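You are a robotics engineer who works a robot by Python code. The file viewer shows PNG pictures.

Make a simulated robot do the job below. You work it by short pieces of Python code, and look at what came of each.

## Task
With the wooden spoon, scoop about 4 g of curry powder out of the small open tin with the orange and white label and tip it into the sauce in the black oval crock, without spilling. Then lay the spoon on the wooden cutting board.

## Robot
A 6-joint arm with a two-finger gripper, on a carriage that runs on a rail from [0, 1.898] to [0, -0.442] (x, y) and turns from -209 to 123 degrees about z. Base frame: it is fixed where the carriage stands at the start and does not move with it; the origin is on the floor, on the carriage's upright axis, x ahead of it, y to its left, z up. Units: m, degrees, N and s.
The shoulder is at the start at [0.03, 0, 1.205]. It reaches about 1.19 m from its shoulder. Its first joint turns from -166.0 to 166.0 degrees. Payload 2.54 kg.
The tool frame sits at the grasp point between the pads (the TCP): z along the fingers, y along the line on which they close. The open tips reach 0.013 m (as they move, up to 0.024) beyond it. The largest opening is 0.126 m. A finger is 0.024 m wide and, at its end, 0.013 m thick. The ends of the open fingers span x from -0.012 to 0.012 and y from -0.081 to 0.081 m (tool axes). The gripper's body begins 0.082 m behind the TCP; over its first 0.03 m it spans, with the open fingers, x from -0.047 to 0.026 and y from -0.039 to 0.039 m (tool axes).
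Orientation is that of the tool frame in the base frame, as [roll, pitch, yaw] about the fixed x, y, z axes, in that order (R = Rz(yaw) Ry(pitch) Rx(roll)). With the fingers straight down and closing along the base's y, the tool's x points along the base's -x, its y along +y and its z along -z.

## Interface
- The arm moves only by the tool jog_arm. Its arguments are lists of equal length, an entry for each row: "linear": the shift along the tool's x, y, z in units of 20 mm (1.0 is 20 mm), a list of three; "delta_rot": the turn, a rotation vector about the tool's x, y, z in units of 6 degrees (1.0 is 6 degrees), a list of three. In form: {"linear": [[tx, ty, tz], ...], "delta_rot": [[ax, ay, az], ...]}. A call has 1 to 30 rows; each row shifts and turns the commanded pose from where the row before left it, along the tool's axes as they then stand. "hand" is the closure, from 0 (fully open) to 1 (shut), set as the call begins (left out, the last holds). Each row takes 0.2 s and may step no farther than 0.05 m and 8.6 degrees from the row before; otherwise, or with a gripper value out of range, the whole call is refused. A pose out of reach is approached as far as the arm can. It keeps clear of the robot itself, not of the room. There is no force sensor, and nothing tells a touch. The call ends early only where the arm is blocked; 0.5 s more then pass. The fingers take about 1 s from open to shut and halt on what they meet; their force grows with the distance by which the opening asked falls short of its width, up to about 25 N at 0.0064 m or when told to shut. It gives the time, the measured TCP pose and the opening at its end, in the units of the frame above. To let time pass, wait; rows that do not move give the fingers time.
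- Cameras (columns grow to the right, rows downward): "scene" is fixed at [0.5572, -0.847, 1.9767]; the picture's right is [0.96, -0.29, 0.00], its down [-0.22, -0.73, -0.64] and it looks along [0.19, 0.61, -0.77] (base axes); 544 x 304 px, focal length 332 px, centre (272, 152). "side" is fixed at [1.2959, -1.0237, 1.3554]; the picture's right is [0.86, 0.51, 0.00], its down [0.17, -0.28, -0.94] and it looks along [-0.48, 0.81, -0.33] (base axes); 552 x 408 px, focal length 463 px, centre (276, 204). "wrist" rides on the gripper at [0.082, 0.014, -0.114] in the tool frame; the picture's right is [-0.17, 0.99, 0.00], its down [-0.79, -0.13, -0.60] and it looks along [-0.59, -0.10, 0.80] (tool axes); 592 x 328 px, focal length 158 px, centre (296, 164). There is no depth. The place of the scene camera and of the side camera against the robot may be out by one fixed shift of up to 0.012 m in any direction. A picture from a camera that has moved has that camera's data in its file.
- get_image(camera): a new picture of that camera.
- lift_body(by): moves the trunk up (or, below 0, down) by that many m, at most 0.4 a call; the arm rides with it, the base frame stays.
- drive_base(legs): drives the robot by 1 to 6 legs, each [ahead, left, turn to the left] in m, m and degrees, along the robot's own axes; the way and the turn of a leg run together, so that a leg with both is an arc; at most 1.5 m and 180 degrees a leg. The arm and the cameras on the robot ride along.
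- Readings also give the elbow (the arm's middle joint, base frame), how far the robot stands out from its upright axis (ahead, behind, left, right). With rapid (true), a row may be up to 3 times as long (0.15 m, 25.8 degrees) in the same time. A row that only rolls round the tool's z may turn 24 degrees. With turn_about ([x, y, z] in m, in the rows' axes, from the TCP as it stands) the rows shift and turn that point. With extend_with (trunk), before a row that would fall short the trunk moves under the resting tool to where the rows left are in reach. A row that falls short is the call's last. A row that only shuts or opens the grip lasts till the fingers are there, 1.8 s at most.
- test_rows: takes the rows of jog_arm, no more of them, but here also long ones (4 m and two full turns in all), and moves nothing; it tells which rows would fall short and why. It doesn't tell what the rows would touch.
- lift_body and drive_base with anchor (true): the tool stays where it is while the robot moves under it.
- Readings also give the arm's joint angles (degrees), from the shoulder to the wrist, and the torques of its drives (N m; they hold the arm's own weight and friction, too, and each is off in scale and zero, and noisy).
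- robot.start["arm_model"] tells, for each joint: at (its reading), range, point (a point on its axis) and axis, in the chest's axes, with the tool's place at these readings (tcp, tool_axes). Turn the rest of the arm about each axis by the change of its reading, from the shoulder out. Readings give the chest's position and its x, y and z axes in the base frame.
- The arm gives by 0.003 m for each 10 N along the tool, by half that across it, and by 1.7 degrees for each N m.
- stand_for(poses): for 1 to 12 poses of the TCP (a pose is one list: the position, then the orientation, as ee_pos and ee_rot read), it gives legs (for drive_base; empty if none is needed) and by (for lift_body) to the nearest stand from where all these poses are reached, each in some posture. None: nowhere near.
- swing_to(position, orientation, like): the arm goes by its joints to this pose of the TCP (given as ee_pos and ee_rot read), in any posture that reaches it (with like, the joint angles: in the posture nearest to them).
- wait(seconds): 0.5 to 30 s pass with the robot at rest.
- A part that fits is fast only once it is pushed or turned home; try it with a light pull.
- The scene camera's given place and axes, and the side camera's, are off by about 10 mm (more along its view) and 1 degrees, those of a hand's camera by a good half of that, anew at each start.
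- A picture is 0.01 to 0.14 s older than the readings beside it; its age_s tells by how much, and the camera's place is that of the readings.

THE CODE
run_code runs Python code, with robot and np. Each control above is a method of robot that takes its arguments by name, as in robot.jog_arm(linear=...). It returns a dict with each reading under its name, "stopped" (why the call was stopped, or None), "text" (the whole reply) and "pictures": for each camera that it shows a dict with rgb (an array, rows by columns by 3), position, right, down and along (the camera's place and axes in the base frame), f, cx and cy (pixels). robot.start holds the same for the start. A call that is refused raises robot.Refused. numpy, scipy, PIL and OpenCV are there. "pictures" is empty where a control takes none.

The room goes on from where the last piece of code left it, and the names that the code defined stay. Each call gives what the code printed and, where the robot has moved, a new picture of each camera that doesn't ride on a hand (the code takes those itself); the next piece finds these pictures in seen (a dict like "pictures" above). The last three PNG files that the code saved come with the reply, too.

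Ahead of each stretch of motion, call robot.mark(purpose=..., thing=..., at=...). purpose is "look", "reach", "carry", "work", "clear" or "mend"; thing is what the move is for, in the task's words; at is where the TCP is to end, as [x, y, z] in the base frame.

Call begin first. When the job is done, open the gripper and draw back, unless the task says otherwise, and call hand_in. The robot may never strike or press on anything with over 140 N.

Request:
begin()

```text
The code runs in /workdir/runs/start0.
t: 0.0
ee_pos: [0.3917, 0.3392, 1.3251]
ee_rot: [-180.0, 0.0, 180.0]
finger_gap: 0.1249
joint angles: [-43.1, -0.9, 0.0, 102.8, 0.0, 90.0, 43.1]
joint torques: [1.08, -16.35, -0.27, -22.49, 0.02, 0.28, 0.15]
elbow: [0.0255, -0.0068, 1.6529]
trunk travel left (down, up): [-0.425, 0.065]
robot x, y, heading: [0.0006, 0.0005, -0.2]
stands out: [0.445, 0.238, 2.128, 0.672]
chest position: [0.0004, 0.0003, 1.2033]
chest axes: [[1.0, 0.0, 0.0], [0.0, 1.0, 0.0], [0.0, 0.0, 1.0]]
at 0 s; pictures: scene, side
```

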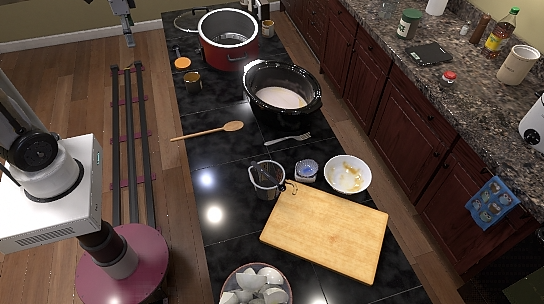

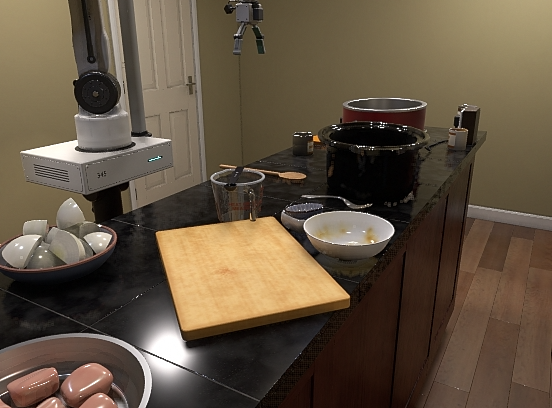

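```python
from PIL import Image
import cv2, json
s=robot.start
for k,v in s.items():
    if k!='pictures': print(k, v)
for c,p in s['pictures'].items():
    print(c,{k:(v if k!='rgb' else v.shape) for k,v in p.items()})
def up(img,box,k,name):
    x0,y0,x1,y1=box
    im=Image.fromarray(img[y0:y1,x0:x1]).resize(((x1-x0)*k,(y1-y0)*k),Image.BICUBIC); im.save(name)
up(s['pictures']['scene']['rgb'],(150,0,350,160),6,'a.png')
up(s['pictures']['side']['rgb'],(190,80,490,240),5,'b.png')
w=robot.get_image(camera='wrist')
print(w['text'])
pw=w['pictures']['wrist']
print({k:(v if k!='rgb' else v.shape) for k,v in pw.items()})
up(pw['rgb'],(0,0,592,328),2,'c.png')
```

```text
stopped None
text t: 0.0
ee_pos: [0.3917, 0.3392, 1.3251]
ee_rot: [-180.0, 0.0, 180.0]
finger_gap: 0.1249
joint angles: [-43.1, -0.9, 0.0, 102.8, 0.0, 90.0, 43.1]
joint torques: [1.08, -16.35, -0.27, -22.49, 0.02, 0.28, 0.15]
elbow: [0.0255, -0.0068, 1.6529]
trunk travel left (down, up): [-0.425, 0.065]
robot x, y, heading: [0.0006, 0.0005, -0.2]
stands out: [0.445, 0.238, 2.128, 0.672]
chest position: [0.0004, 0.0003, 1.2033]
chest axes: [[1.0, 0.0, 0.0], [0.0, 1.0, 0.0], [0.0, 0.0, 1.0]]
t 0.0
ee_pos [0.3917, 0.3392, 1.3251]
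ee_rot [-180.0, 0.0, 180.0]
finger_gap 0.1249
joint angles [-43.1, -0.9, 0.0, 102.8, 0.0, 90.0, 43.1]
joint torques [1.08, -16.35, -0.27, -22.49, 0.02, 0.28, 0.15]
elbow [0.0255, -0.0068, 1.6529]
trunk travel left (down, up) [-0.425, 0.065]
robot x, y, heading [0.0006, 0.0005, -0.2]
stands out [0.445, 0.238, 2.128, 0.672]
chest position [0.0004, 0.0003, 1.2033]
chest axes [[1.0, 0.0, 0.0], [0.0, 1.0, 0.0], [0.0, 0.0, 1.0]]
arm_model {'at': [-43.12, -0.91, 0.0, 102.77, 0.0, 90.0, 43.12], 'range': [[-164.0, 164.0], [-52.0, 84.0], [0.0, 0.0], [28.0, 167.0], [-164.0, 164.0], [-115.0, 115.0], [-172.0, 172.0]], 'point': [[0.03, 0.0, -0.178], [0.03, 0.0, 0.0], [0.0284, -0.0015, 0.1341], [0.0248, -0.0049, 0.4471], [0.3187, 0.2703, 0.3559], [0.3916, 0.3387, 0.3559], [0.3916, 0.3387, 0.2909]], 'axis': [[0.0, 0.0, -1.0], [0.0, 0.0, 0.0], [0.0, 0.0, 0.0], [0.0, 0.0, 0.0], [0.7299, 0.6836, 0.0], [-0.6836, 0.7299, 0.0], [0.0, 0.0, -1.0]], 'slides': [False, False, False, False, False, False, False], 'tcp': [0.3917, 0.3387, 0.1202], 'tool_axes': [[-1.0, 0.0, 0.0], [0.0, 1.0, 0.0], [0.0, 0.0, -1.0]]}
scene {'position': array([ 0.5572, -0.847 ,  1.9767]), 'right': array([ 0.9571, -0.2896,  0.    ]), 'down': array([-0.2223, -0.7346, -0.6411]), 'along': array([ 0.1857,  0.6136, -0.7675]), 'f': 332.1, 'cx': 272.0, 'cy': 152.0, 'age_s': 0.046, 'rgb': (304, 544, 3)}
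wrist {'position': array([0.3093, 0.3527, 1.4396]), 'right': array([1.644e-01, 9.864e-01, 7.000e-04]), 'down': array([ 0.7906, -0.1322,  0.5979]), 'along': array([ 0.5899, -0.0977, -0.8015]), 'f': 158.3, 'cx': 296.0, 'cy': 164.0, 'age_s': 0.037, 'rgb': (328, 592, 3)}
side {'position': array([ 1.2959, -1.0237,  1.3554]), 'right': array([0.8591, 0.5118, 0.    ]), 'down': array([ 0.1688, -0.2833, -0.9441]), 'along': array([-0.4832,  0.811 , -0.3298]), 'f': 463.4, 'cx': 276.0, 'cy': 204.0, 'age_s': 0.056, 'rgb': (408, 552, 3)}
taken
{'position': array([0.3093, 0.3527, 1.4396]), 'right': array([1.644e-01, 9.864e-01, 7.000e-04]), 'down': array([ 0.7906, -0.1322,  0.5979]), 'along': array([ 0.5899, -0.0977, -0.8015]), 'f': 158.3, 'cx': 296.0, 'cy': 164.0, 'age_s': 0.037, 'rgb': (328, 592, 3)}
at 0 s; pictures: a.png, b.png, c.png
```

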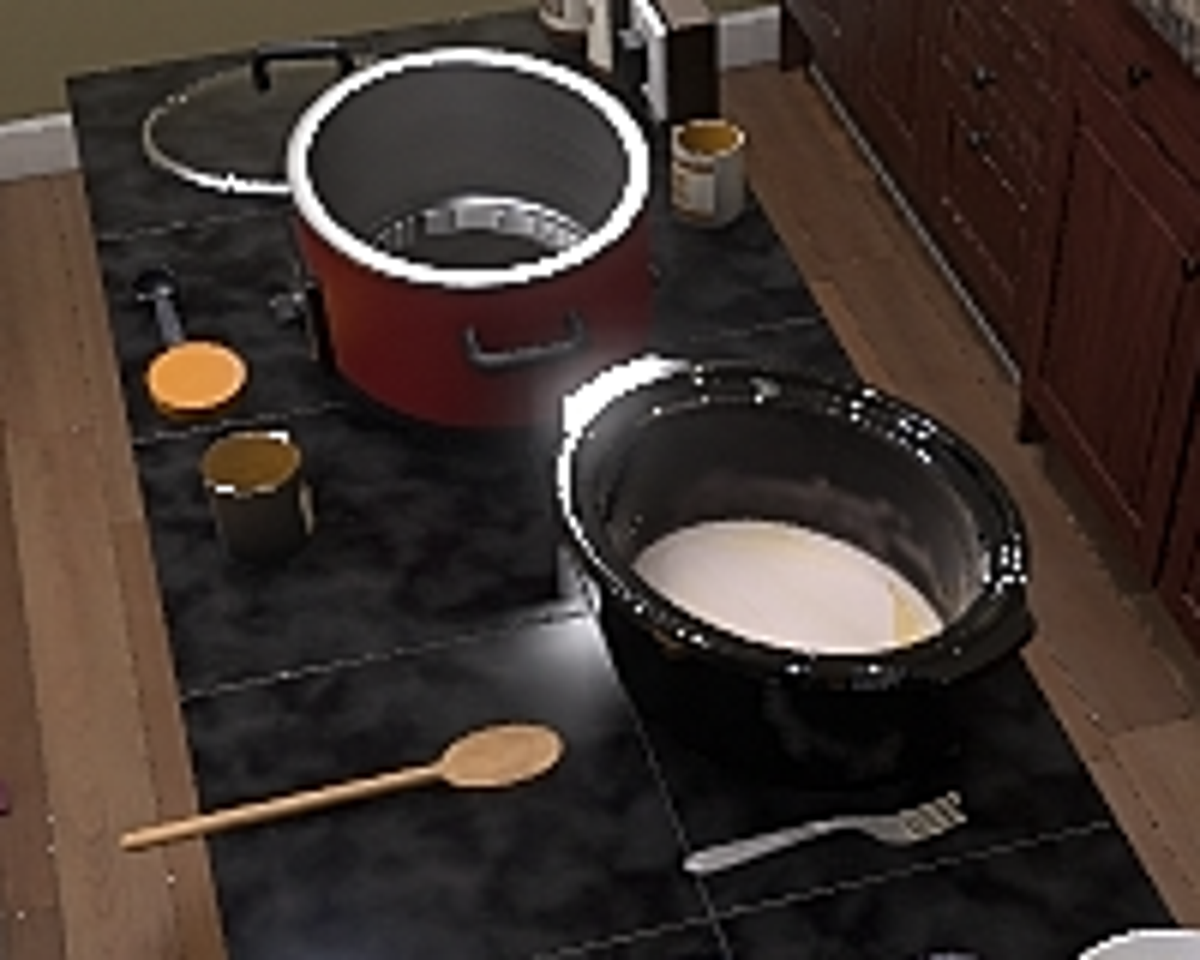

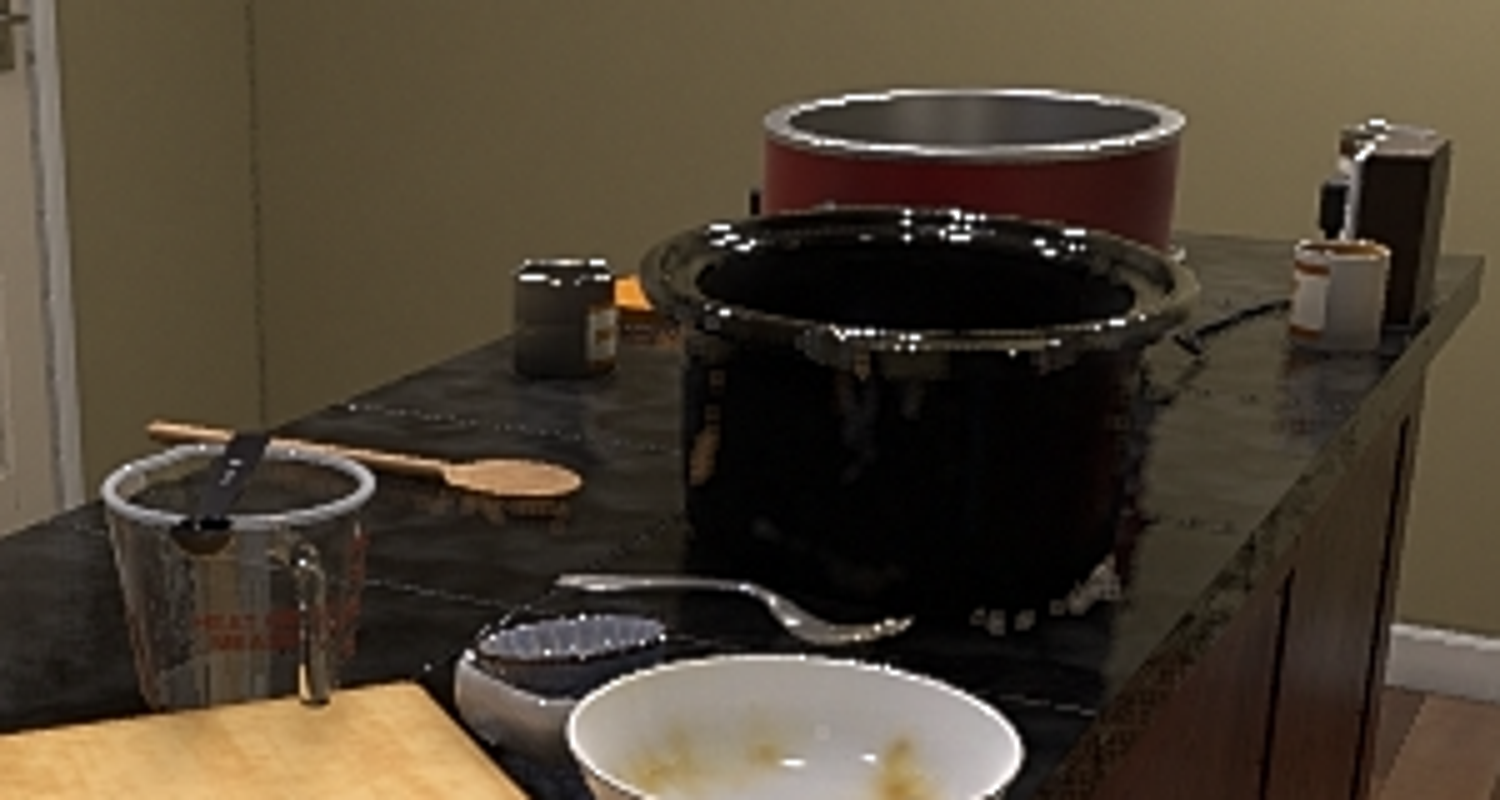

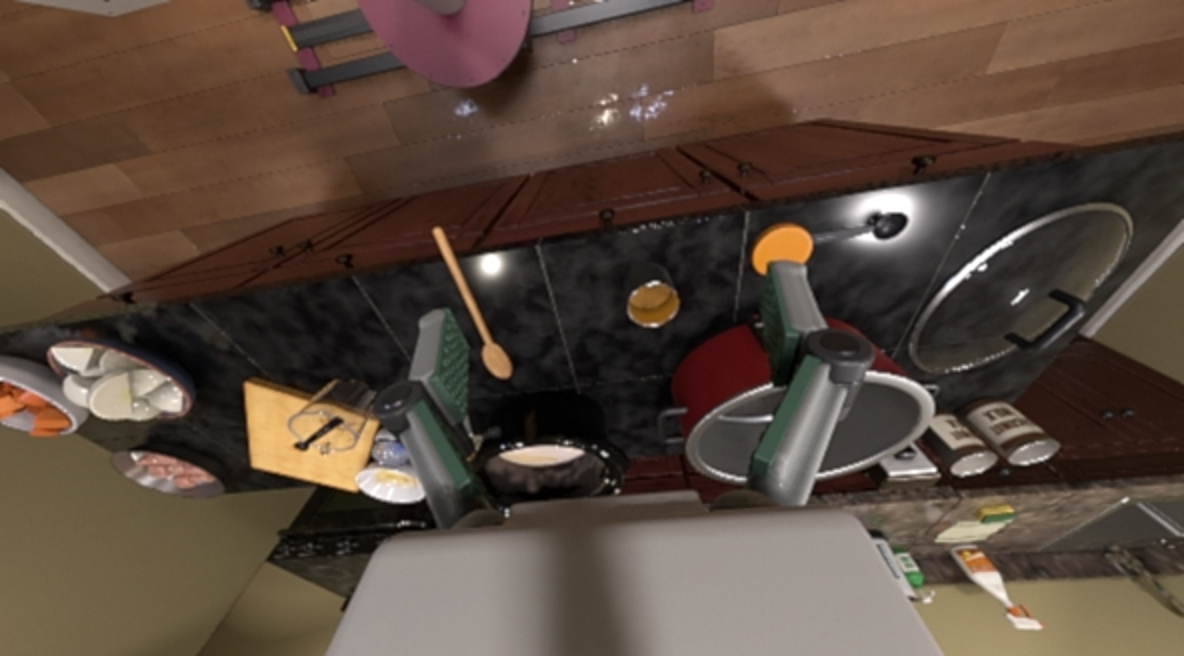

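```python
def avg(cam,n=8):
    ims=[]
    for i in range(n):
        p=robot.get_image(camera=cam)['pictures'][cam]
        ims.append(p['rgb'].astype(float))
    p=dict(p); p['rgb']=np.clip(np.mean(ims,0),0,255).astype(np.uint8); p['f32']=np.mean(ims,0)
    return p
S0=avg('scene'); D0=avg('side'); W0=avg('wrist')
def crop(p,box,k,gamma=1.0,interp=Image.LANCZOS):
    x0,y0,x1,y1=box
    a=p['rgb'][y0:y1,x0:x1].astype(float)
    a=(255*(a/255)**gamma).astype(np.uint8)
    return Image.fromarray(a).resize(((x1-x0)*k,(y1-y0)*k),interp)
def hcat(ims,name):
    H=max(i.height for i in ims); W=sum(i.width for i in ims)
    o=Image.new('RGB',(W,H)); x=0
    for i in ims: o.paste(i,(x,0)); x+=i.width
    o.save(name)
hcat([crop(S0,(170,50,215,100),14,0.7),crop(S0,(245,0,290,50),14,0.7)],'a.png')
hcat([crop(D0,(285,120,335,165),14,0.7),crop(D0,(438,100,488,160),14,0.7)],'b.png')
crop(W0,(200,100,420,270),6,0.7).save('c.png')
```

```text
at 0 s; pictures: a.png, b.png, c.png
```

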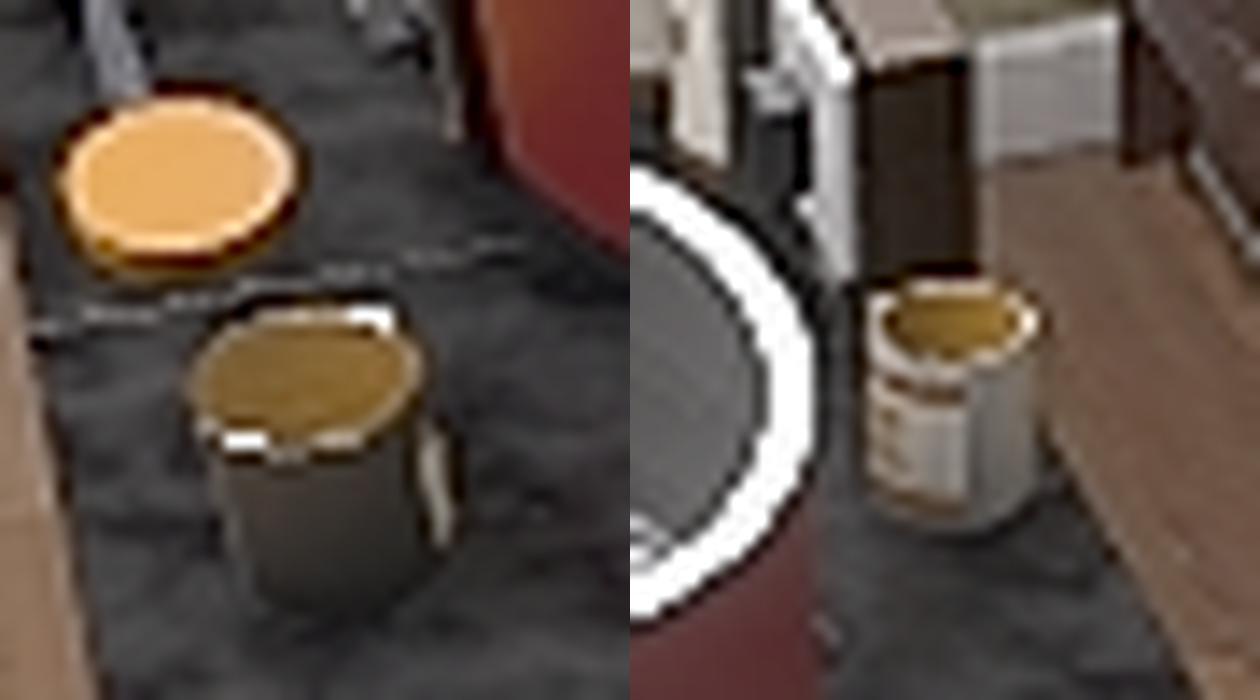

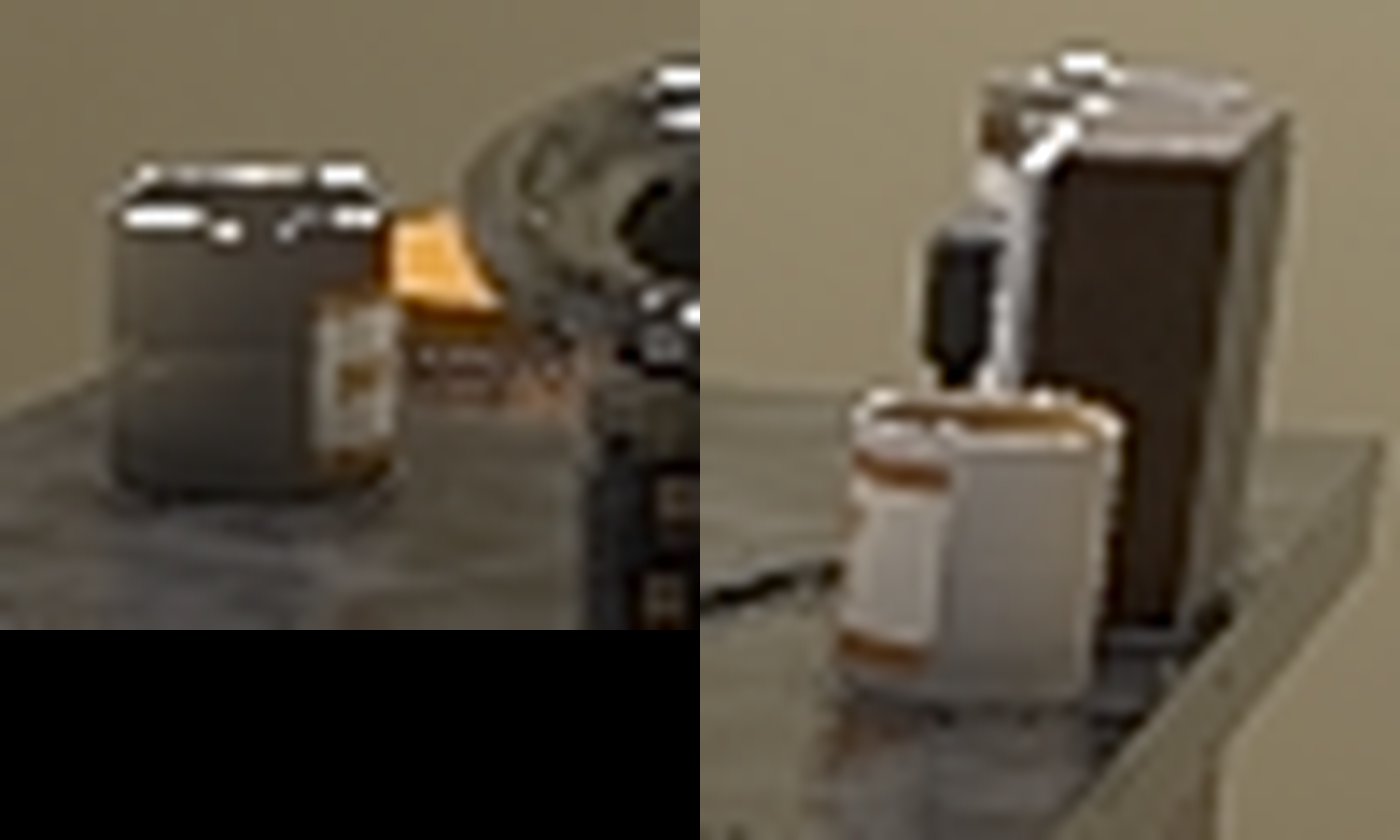

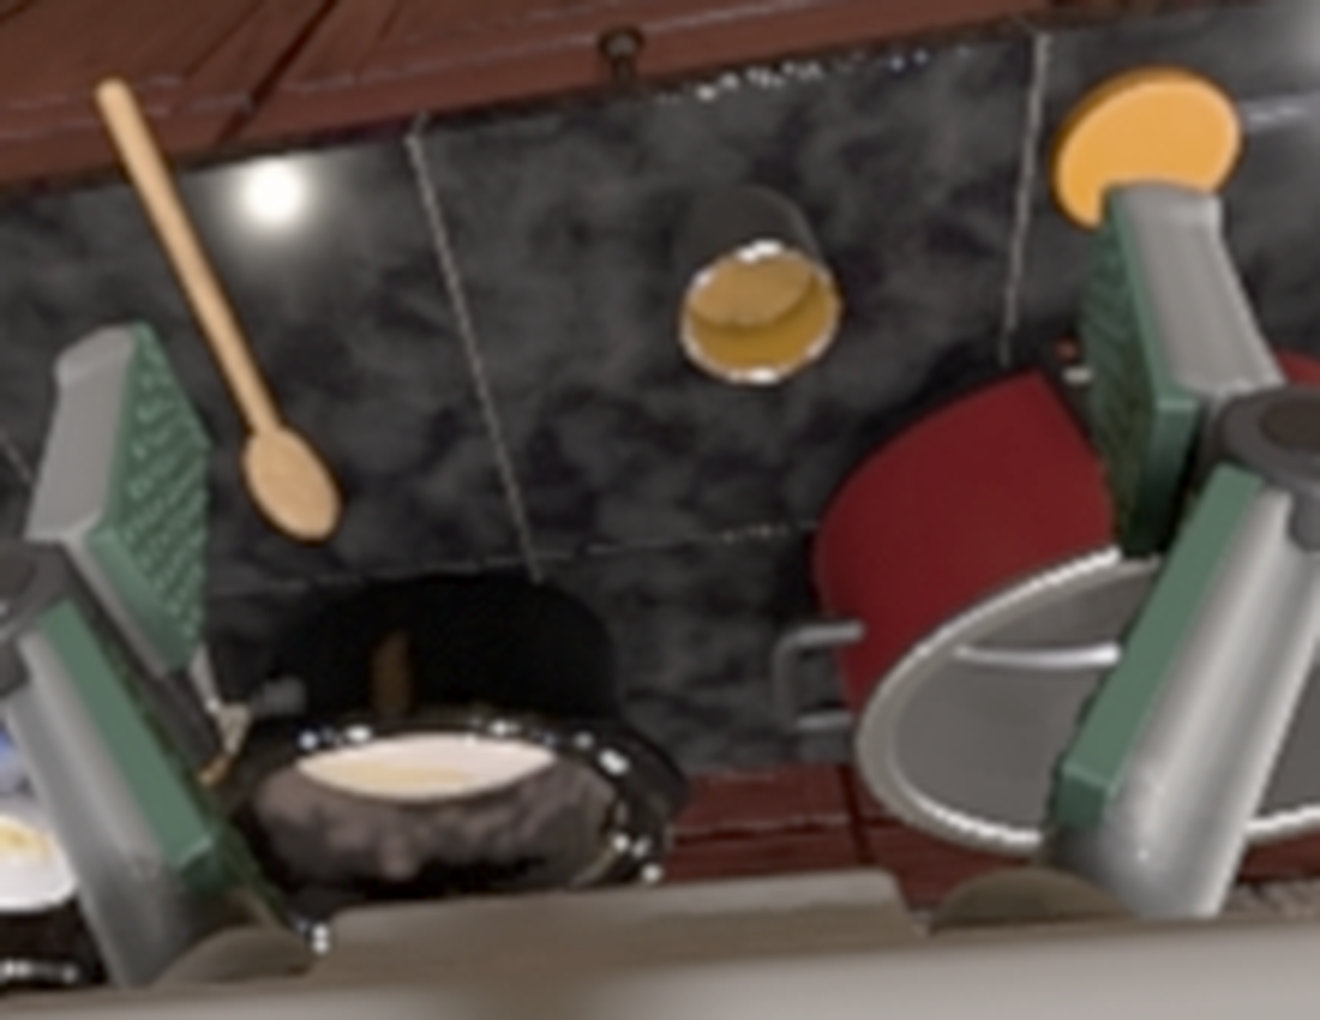

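```python
from PIL import ImageDraw
def grid(p,box,k,gamma=0.7,step=10,pts=None,lines=None):
    im=crop(p,box,k,gamma,Image.BICUBIC); d=ImageDraw.Draw(im)
    x0,y0,x1,y1=box
    if step:
        for x in range((x0//step+1)*step,x1,step):
            d.line([((x-x0)*k,0),((x-x0)*k,8)],fill=(0,255,255)); d.text(((x-x0)*k+2,8),str(x),fill=(0,255,255))
            for y in range((y0//step+1)*step,y1,step):
                d.point([((x-x0)*k+a,(y-y0)*k+b) for a in(-1,0) for b in (-1,0)],fill=(0,255,255))
        for y in range((y0//step+1)*step,y1,step):
            d.line([(0,(y-y0)*k),(8,(y-y0)*k)],fill=(0,255,255)); d.text((10,(y-y0)*k-5),str(y),fill=(0,255,255))
    for q in (pts if pts is not None else []):
        u,v=(q[0]-x0)*k,(q[1]-y0)*k
        d.ellipse([u-2,v-2,u+2,v+2],outline=(255,0,0))
    for L in (lines or []):
        d.line([((q[0]-x0)*k,(q[1]-y0)*k) for q in L],fill=(0,255,0))
    return im
grid(S0,(155,40,335,175),8).save('a.png')
grid(D0,(200,110,430,240),6).save('b.png')
grid(S0,(180,150,410,304),6).save('c.png')
```

```text
at 0 s; pictures: a.png, b.png, c.png
```

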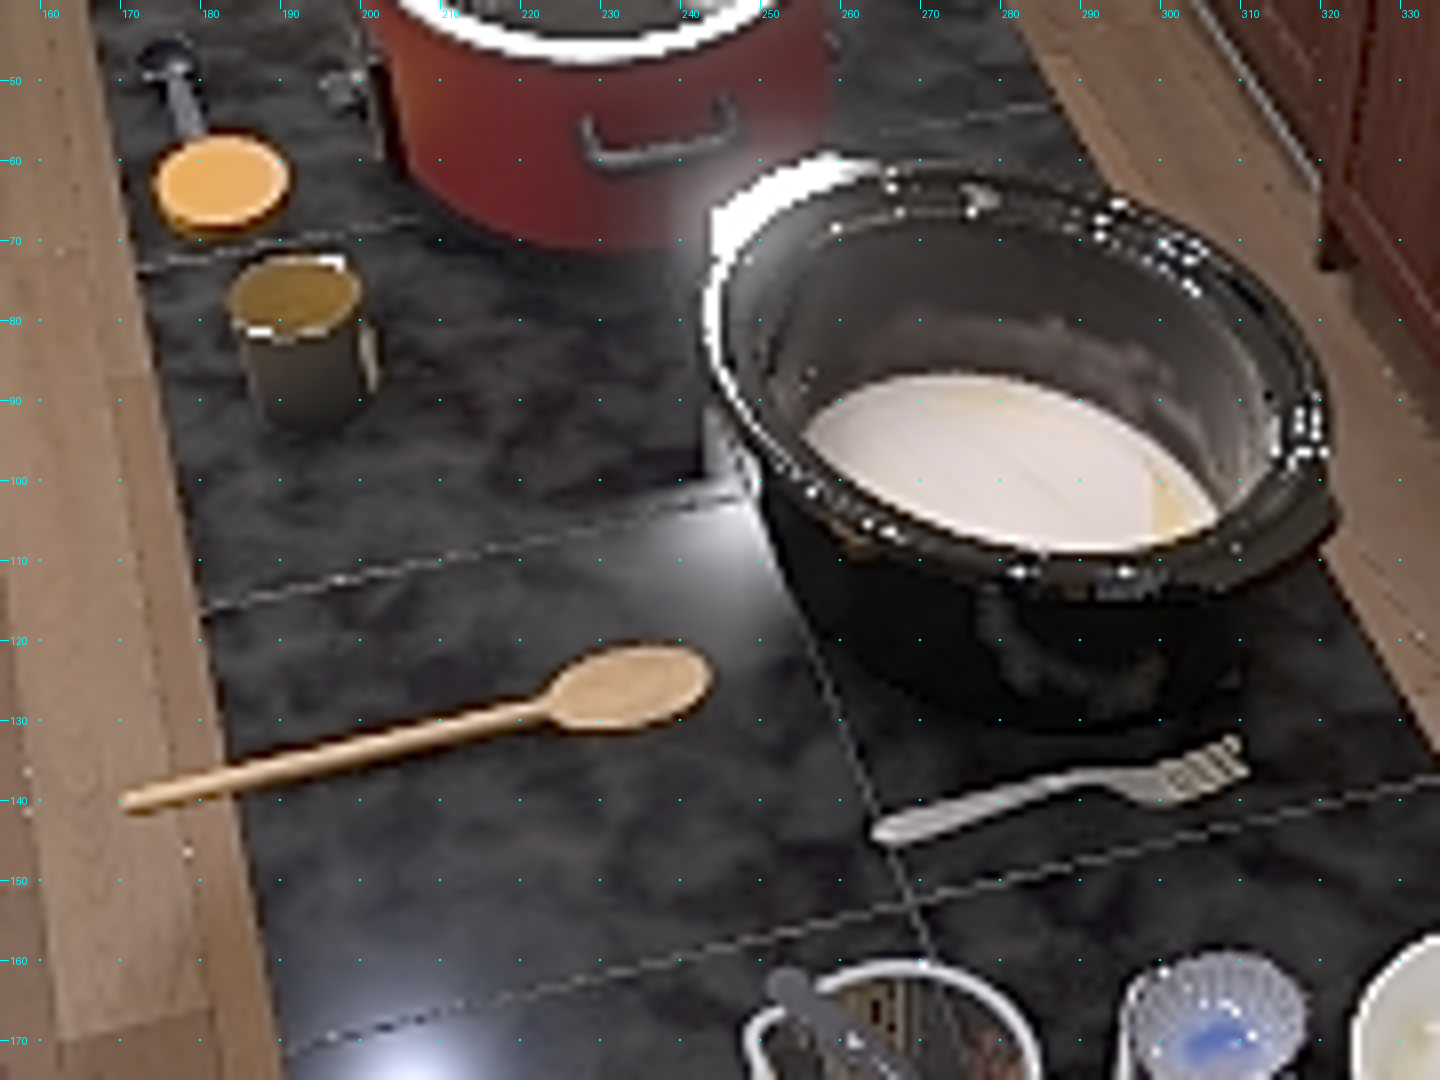

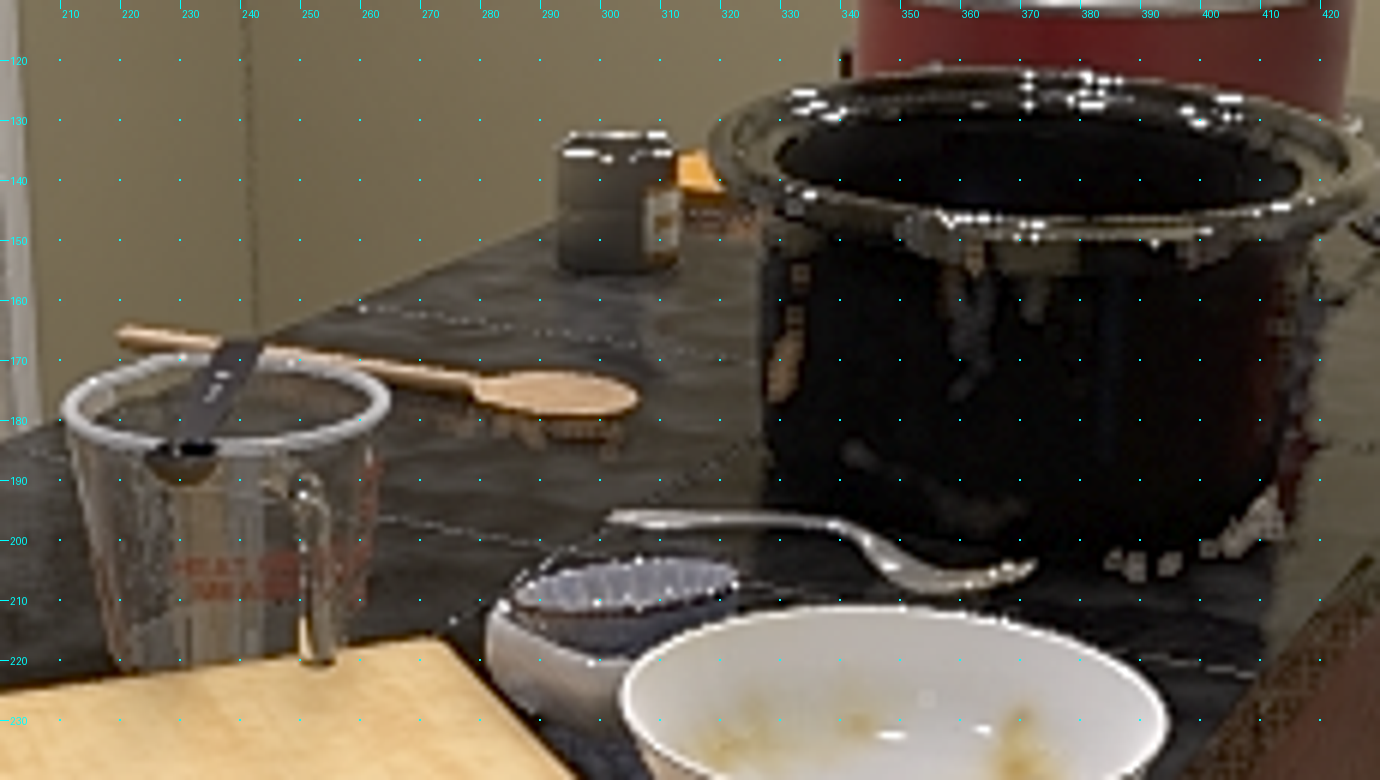

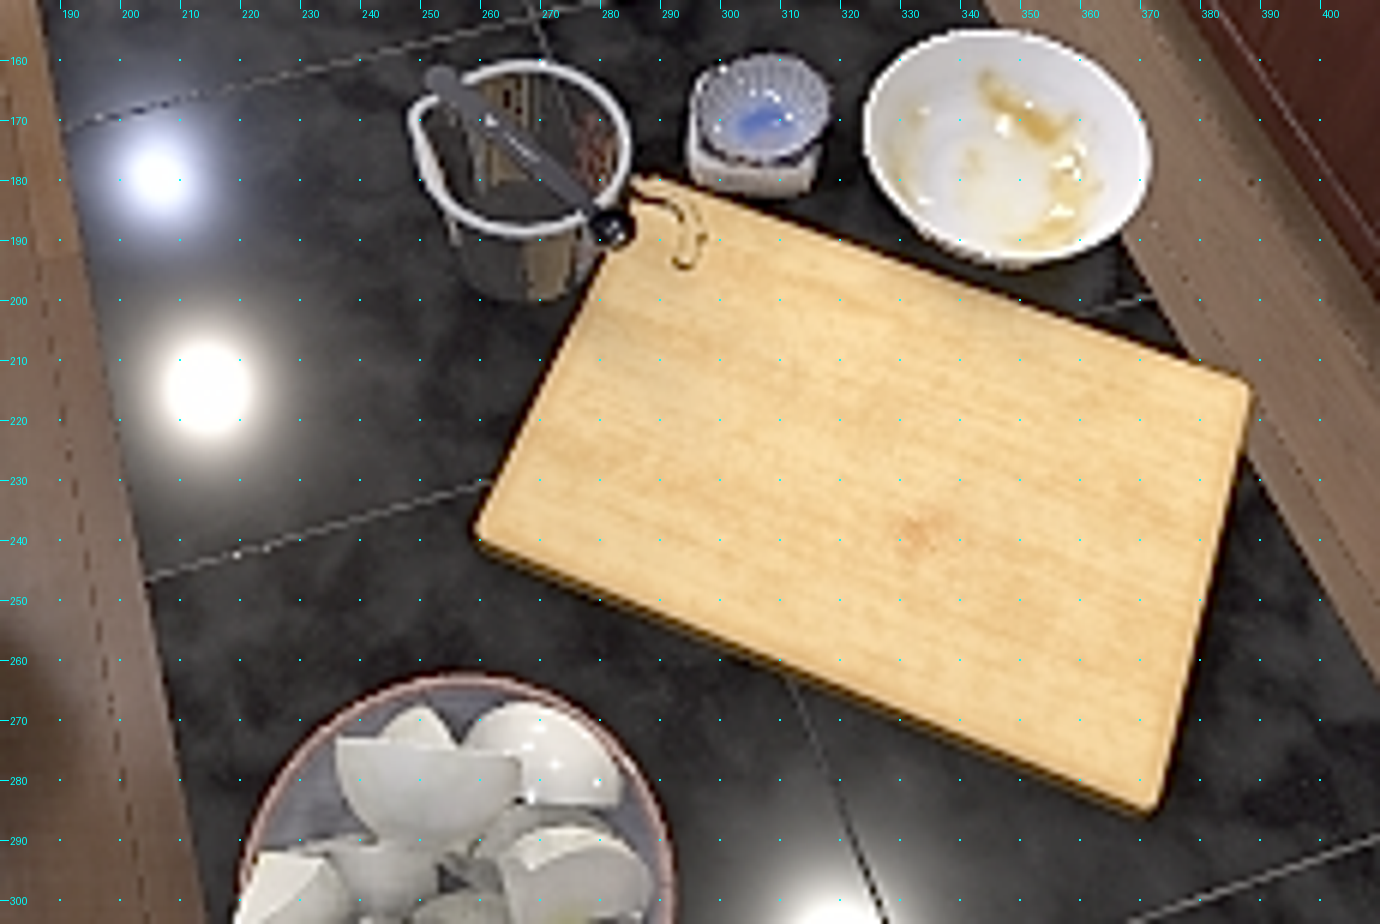

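```python
grid(W0,(100,85,420,260),5).save('a.png')
grid(D0,(130,200,400,360),5).save('b.png')
hcat([grid(S0,(100,0,150,60),12),grid(D0,(215,0,280,65),12)],'c.png')
```

```text
at 0 s; pictures: a.png, b.png, c.png
```

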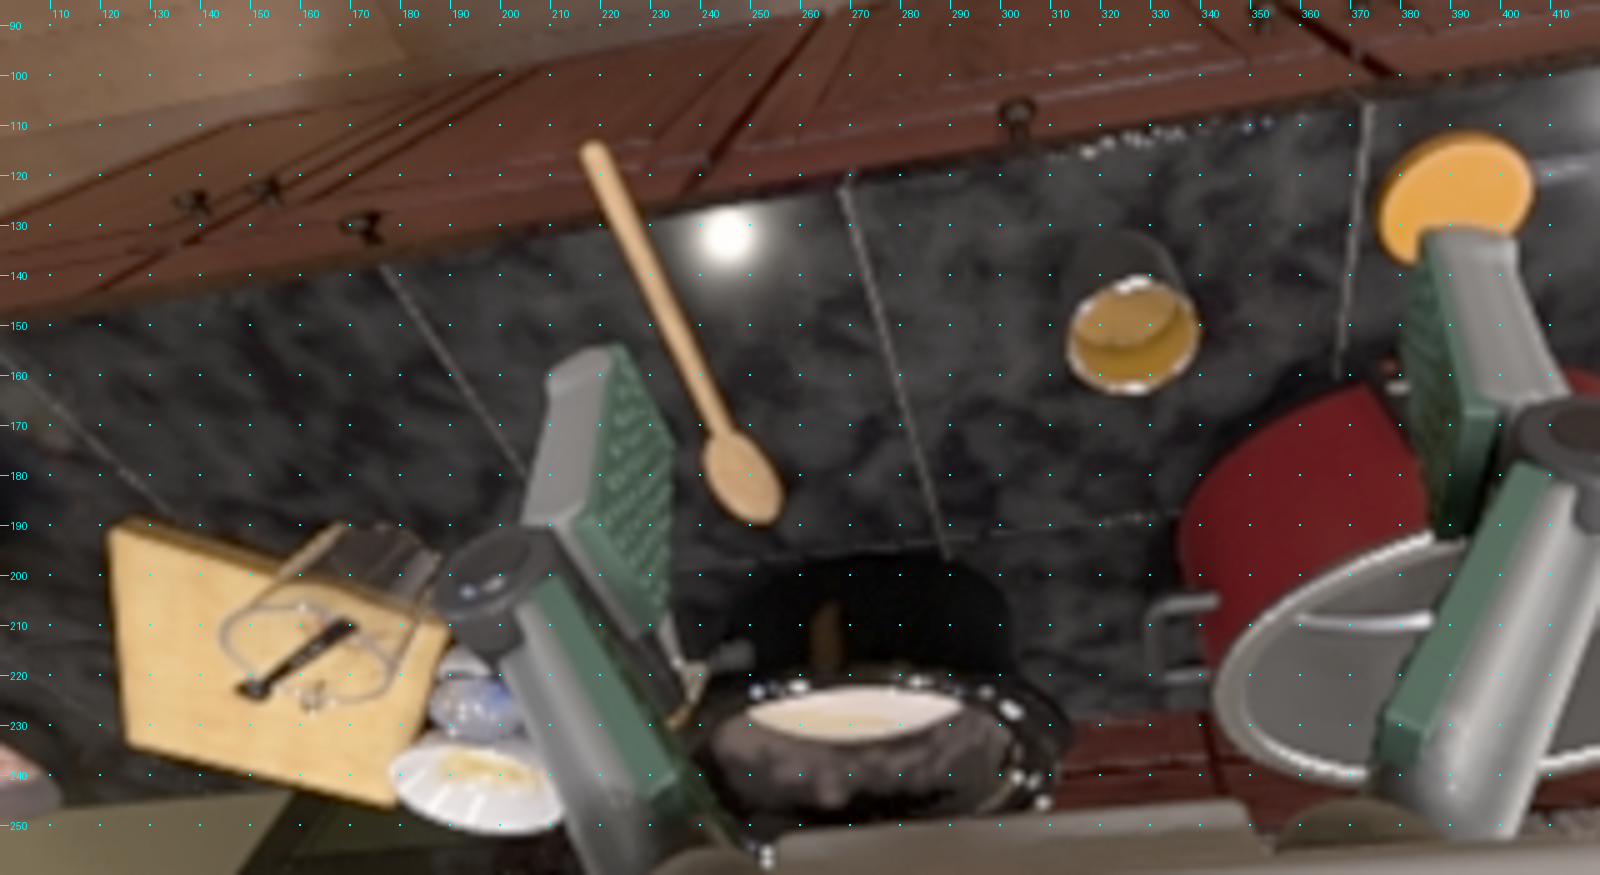

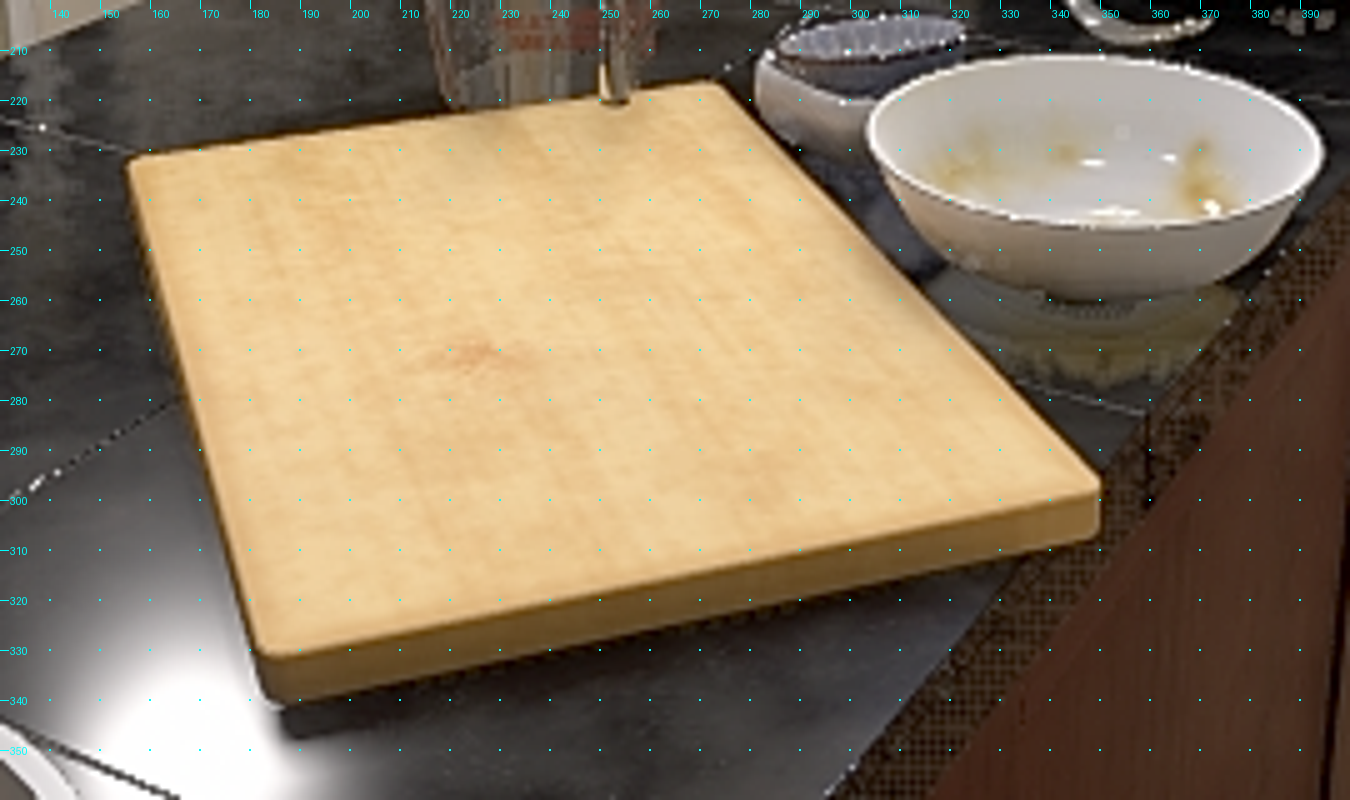

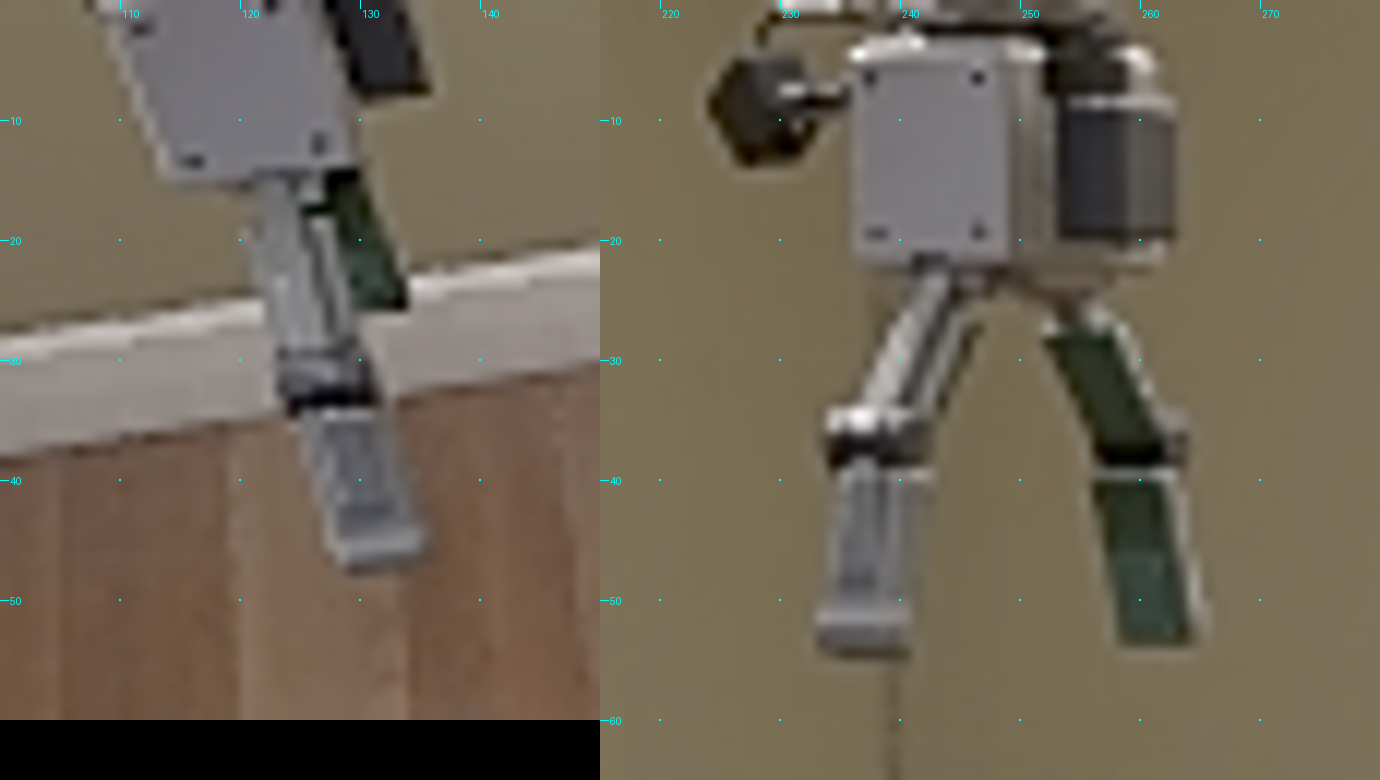

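```python
from scipy.spatial.transform import Rotation as Rot
from scipy.optimize import least_squares
def Rm(e): return Rot.from_euler('xyz',e,degrees=True).as_matrix()
def camR(p):
    M=np.array([p['right'],p['down'],p['along']]).T
    U,_,V=np.linalg.svd(M); return U@V
def adj(p,x):
    R=camR(p); q=dict(p)
    R2=R@Rot.from_rotvec(np.radians(x[3:6])).as_matrix()
    q['position']=np.array(p['position'])+R@np.array(x[:3])
    q['right'],q['down'],q['along']=R2.T
    return q
def proj(p,X):
    d=np.asarray(X,float)-p['position']
    z=d@p['along']
    return np.stack([p['cx']+p['f']*(d@p['right'])/z,p['cy']+p['f']*(d@p['down'])/z],-1)
def ray(p,uv):
    d=p['along']+(uv[0]-p['cx'])/p['f']*p['right']+(uv[1]-p['cy'])/p['f']*p['down']
    return d/np.linalg.norm(d)
def onz(p,uv,z):
    d=ray(p,uv); return p['position']+d*(z-p['position'][2])/d[2]
def tri(obs):
    A=np.zeros((3,3));b=np.zeros(3)
    for p,uv in obs:
        d=ray(p,uv);M=np.eye(3)-np.outer(d,d);A+=M;b+=M@p['position']
    return np.linalg.solve(A,b)
OBS={
'hend':{'S':(170.2,140.6),'D':(219.3,165.8),'W0':(218.2,113.4)},
'tip':{'S':(244.0,124.2),'D':(306.5,176.3),'W0':(253,189.4)},
'neck':{'S':(223,128.4),'D':(279,174),'W0':(244.3,171)},
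'tin':{'S':(191.9,77.2),'D':(302.6,134.2),'W0':(326.6,152.2)},
'lid':{'S':(182.7,62.6),'W0':(391.3,126)},
'bA':{'S':(258.5,239.5),'D':(155,231.3),'W0':(121.5,191.3)},
'bB':{'S':(287,178.5),'D':(273.3,215.8)},
'bC':{'S':(389,214),'D':(351.5,297)},
'bD':{'S':(372.5,285.3),'D':(181.5,332.3),'W0':(125.5,234)},
'stain':{'S':(334,238.5),'D':(226,271.2)},
'E1':{'S':(172.2,73.8),'W0':(373.8,105.5)},
'E2':{'S':(180.2,116.5),'W0':(268.6,122.5),'D':(254,160.7)},
'E3':{'S':(190.8,171.8),'W0':(176.3,138)},
'X2':{'S':(248.5,101.7),'W0':(288.5,193.3)},
'msb':{'S':(281.8,188),'D':(230.3,186.5),'W0':(150.5,222.7)},
'msh':{'S':(253,162),'D':(240.5,167.3),'W0':(171,209.8)},
}
P0=np.array(s['ee_pos']);R0=Rm(s['ee_rot'])
FIX=[('D',P0+R0@[0,0.0625,0.013],(261.3,54),0.7),('D',P0+R0@[0,-0.072,0.013],(237,54.3),1.0),('S',P0+R0@[0,-0.072,0.013],(131.7,47),1.0),
 ('W0',P0+R0@[0.012,-0.0625,0.013],(223.5,154.3),2.0),('W0',P0+R0@[0.012,0.0625,0.013],(385.5,132),2.0)]
CAM={'S':S0,'D':D0,'W0':W0}
def cams(x):
    return {k:adj(p,x[0:6] if k=='S' else x[6:12] if k=='D' else x[12:18]) for k,p in CAM.items()}
PLANES=[['E1','E2','E3','X2'],['bA','bB','bC','bD','stain']]
def BA(verbose=True):
    names=list(OBS)
    X0=np.array([tri([(CAM[c],uv) for c,uv in OBS[n].items()]) for n in names])
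    def res(x):
        C=cams(x);X=x[18:].reshape(-1,3);r=[]
        for n,Xi in zip(names,X):
            for c,uv in OBS[n].items(): r+=list((proj(C[c],Xi)-uv)/0.5)
        for c,Xi,uv,sg in FIX: r+=list((proj(C[c],Xi)-uv)/sg)
        r+=list(x[0:3]/0.012)+list(x[3:6]/0.7)+list(x[6:9]/0.012)+list(x[9:12]/0.7)+list(x[12:15]/0.004)+list(x[15:18]/0.45)
        for pl in PLANES:
            z=np.array([X[names.index(n),2] for n in pl]); r+=list((z-z.mean())/0.0007)
        return np.array(r)
    o=least_squares(res,np.r_[np.zeros(18),X0.ravel()],loss='soft_l1')
    C=cams(o.x);X=dict(zip(names,o.x[18:].reshape(-1,3)))
    cov=np.linalg.inv(o.jac.T@o.jac); sd=np.sqrt(np.diag(cov))
    if verbose:
        print(np.round(o.x[:18].reshape(3,6),4)); print(np.round(sd[:18].reshape(3,6),4))
        for i,n in enumerate(names): print(n,np.round(X[n],4),np.round(sd[18+3*i:21+3*i]*1000,1),{c:np.round(proj(C[c],X[n])-uv,1).tolist() for c,uv in OBS[n].items()})
        for c,Xi,uv,sg in FIX: print(c,np.round(proj(C[c],Xi)-uv,1))
    return o.x[:18],C,X
np.set_printoptions(suppress=True,linewidth=160)
xc,C,X=BA()
```

```text
[[ 0.0035 -0.0017  0.0012 -0.7054 -0.0133  0.2145]
 [ 0.0033  0.0017  0.0069 -0.1293  0.0255  0.4883]
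 [-0.0063 -0.0007  0.0128  0.2934 -0.1942 -0.0883]]
[[0.0083 0.0071 0.0082 0.3189 0.3195 0.2984]
 [0.0079 0.0062 0.0105 0.2046 0.2792 0.291 ]
 [0.0043 0.0015 0.0039 0.3171 0.2883 0.2567]]
hend [0.4264 0.102  0.9849] [2.7 3.9 3.4] {'S': [0.1, -0.0], 'D': [0.4, -0.0], 'W0': [-0.3, -0.3]}
tip [0.7283 0.1043 0.9911] [3.6 4.4 3.7] {'S': [0.0, -1.2], 'D': [-0.2, 0.4], 'W0': [-0.1, 0.1]}
neck [0.6392 0.1027 0.987 ] [3.3 4.3 3.5] {'S': [-0.0, 0.2], 'D': [-0.3, 0.0], 'W0': [0.4, 0.4]}
tin [0.5661 0.3905 1.0479] [2.8 4.3 3.2] {'S': [-0.0, 0.0], 'D': [-0.2, 0.1], 'W0': [0.1, 0.2]}
lid [0.54   0.584  0.9973] [3.6 6.1 5.3] {'S': [0.0, -0.0], 'W0': [-0.0, -0.0]}
bA [ 0.6496 -0.4055  0.9945] [4.5 5.6 4.1] {'S': [0.3, -0.4], 'D': [-0.2, 0.1], 'W0': [0.0, -0.3]}
bB [ 0.8095 -0.2125  0.9942] [4.4 5.7 4.2] {'S': [0.3, -0.1], 'D': [-0.2, -0.2]}
bC [ 1.0845 -0.4467  0.9947] [6.2 6.8 4.3] {'S': [-0.2, -0.0], 'D': [0.0, 0.1]}
bD [ 0.9251 -0.6379  0.9942] [6.  6.9 4.4] {'S': [0.3, 0.1], 'D': [0.0, -0.3], 'W0': [-0.0, -0.2]}
stain [ 0.8755 -0.4731  0.9947] [5.3 6.2 4.3] {'S': [-0.3, 0.1], 'D': [0.1, 0.2]}
E1 [0.4792 0.5355 0.9787] [3.  5.4 3.4] {'S': [-0.1, 0.2], 'W0': [0.1, 0.1]}
E2 [0.4784 0.2335 0.9787] [2.8 4.1 3.4] {'S': [-0.4, 0.1], 'W0': [-0.3, -0.1], 'D': [2.6, -0.0]}
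E3 [ 0.481  -0.0683  0.9785] [3.2 4.4 3.4] {'S': [-0.2, -0.2], 'W0': [-0.1, 0.2]}
X2 [0.7819 0.2354 0.9789] [4.5 4.7 3.4] {'S': [0.3, 0.2], 'W0': [0.1, -0.5]}
msb [ 0.7594 -0.2959  1.0754] [4.3 5.4 3.6] {'S': [-0.1, 0.2], 'D': [-0.1, -0.1], 'W0': [0.4, 0.3]}
msh [ 0.6971 -0.1676  1.0772] [3.8 4.9 3.3] {'S': [-0.3, 0.1], 'D': [0.5, 0.1], 'W0': [-0.3, 0.0]}
D [-1.4 -0.8]
D [ 0.4 -0.1]
S [ 1.  -0.1]
W0 [ 7.8 -0.8]
W0 [-5.9 -0.1]
at 0 s; pictures: none, as the robot has not moved
```

```python
FIX=[('D',P0+R0@[0,0.068,0.013],(261.3,54),0.7),('D',P0+R0@[0,-0.075,0.013],(237,54.3),1.0),('S',P0+R0@[0,-0.075,0.013],(131.7,47),1.0),
 ('W0',P0+R0@[0.012,-0.068,0.013],(223.5,154.3),2.0),('W0',P0+R0@[0.012,0.068,0.013],(385.5,132),2.0)]
del OBS['E2']['D']
xc,C,X=BA()
def circ(c,r,n=60,b=None,ang=0):
    t=np.linspace(0,2*np.pi,n); b=b or r
    P=np.c_[r*np.cos(t),b*np.sin(t),0*t]@Rot.from_euler('z',ang,degrees=True).as_matrix().T
    return P+np.array(c)
zc=X['E2'][2]; t=X['tin']
def L(p): return [proj(p,circ(t,0.033)),proj(p,circ([t[0],t[1],zc],0.033)),proj(p,circ([t[0],t[1],zc+0.035],0.032))]
hcat([grid(C['S'],(178,66,208,100),16,lines=L(C['S'])),grid(C['D'],(288,126,318,160),16,lines=L(C['D'])),grid(C['W0'],(308,128,344,168),16,lines=L(C['W0']))],'a.png')
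hcat([grid(C['S'],(178,66,208,100),16),grid(C['D'],(288,126,318,160),16),grid(C['W0'],(308,128,344,168),16)],'b.png')
```

```text
[[ 0.003   0.0008 -0.0004 -0.5928  0.0187  0.1571]
 [ 0.0044  0.0017  0.0044 -0.1499 -0.0341  0.4888]
 [-0.0053 -0.0005  0.0106  0.341  -0.1619 -0.0856]]
[[0.0082 0.0068 0.0077 0.2955 0.3154 0.296 ]
 [0.0078 0.0063 0.0097 0.2118 0.2768 0.2774]
 [0.0019 0.0015 0.0026 0.2987 0.2703 0.2519]]
hend [0.4258 0.1023 0.9844] [2.6 2.8 3.1] {'S': [0.0, 0.0], 'D': [0.6, 0.0], 'W0': [-0.3, -0.2]}
tip [0.7283 0.1047 0.9908] [3.3 3.4 3.4] {'S': [-0.0, -1.2], 'D': [-0.1, 0.3], 'W0': [-0.2, 0.0]}
neck [0.6391 0.1031 0.9867] [3.1 3.2 3.2] {'S': [-0.1, 0.2], 'D': [-0.2, 0.0], 'W0': [0.3, 0.3]}
tin [0.5656 0.3919 1.0477] [2.5 2.4 2.9] {'S': [-0.0, -0.0], 'D': [0.0, 0.0], 'W0': [0.0, 0.0]}
lid [0.5398 0.5869 0.9967] [3.5 4.4 5.2] {'S': [0.0, -0.1], 'W0': [-0.0, -0.0]}
bA [ 0.6496 -0.4064  0.9943] [4.4 5.1 4. ] {'S': [0.2, -0.4], 'D': [-0.2, 0.1], 'W0': [0.0, -0.3]}
bB [ 0.8097 -0.2127  0.994 ] [4.2 5.1 4. ] {'S': [0.3, -0.1], 'D': [-0.1, -0.2]}
bC [ 1.0855 -0.4471  0.9944] [5.9 6.3 4.1] {'S': [-0.2, -0.0], 'D': [0.0, 0.1]}
bD [ 0.9257 -0.6388  0.9939] [5.8 6.4 4.2] {'S': [0.4, 0.1], 'D': [0.0, -0.3], 'W0': [-0.0, -0.2]}
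stain [ 0.876  -0.4737  0.9945] [5.1 5.7 4.1] {'S': [-0.3, 0.1], 'D': [0.1, 0.2]}
E1 [0.4789 0.5381 0.9779] [2.8 3.4 3.4] {'S': [-0.1, 0.1], 'W0': [0.0, 0.1]}
E2 [0.4789 0.235  0.9778] [2.7 2.5 3.3] {'S': [-0.3, -0.0], 'W0': [-0.0, 0.2]}
E3 [ 0.4808 -0.0687  0.9778] [3.1 3.6 3.3] {'S': [-0.2, -0.1], 'W0': [-0.1, 0.2]}
X2 [0.7824 0.2367 0.9781] [4.4 3.4 3.3] {'S': [0.4, 0.3], 'W0': [0.2, -0.6]}
msb [ 0.7597 -0.2965  1.0754] [4.1 4.9 3.4] {'S': [-0.1, 0.2], 'D': [-0.1, -0.1], 'W0': [0.4, 0.3]}
msh [ 0.6973 -0.168   1.0772] [3.7 4.2 3.1] {'S': [-0.3, 0.1], 'D': [0.5, 0.1], 'W0': [-0.4, 0.0]}
D [-0.4 -0.8]
D [0.1 0.1]
S [1.3 0.3]
W0 [1.7 0.1]
W0 [-1.6 -0.7]
at 0 s; pictures: a.png, b.png
```

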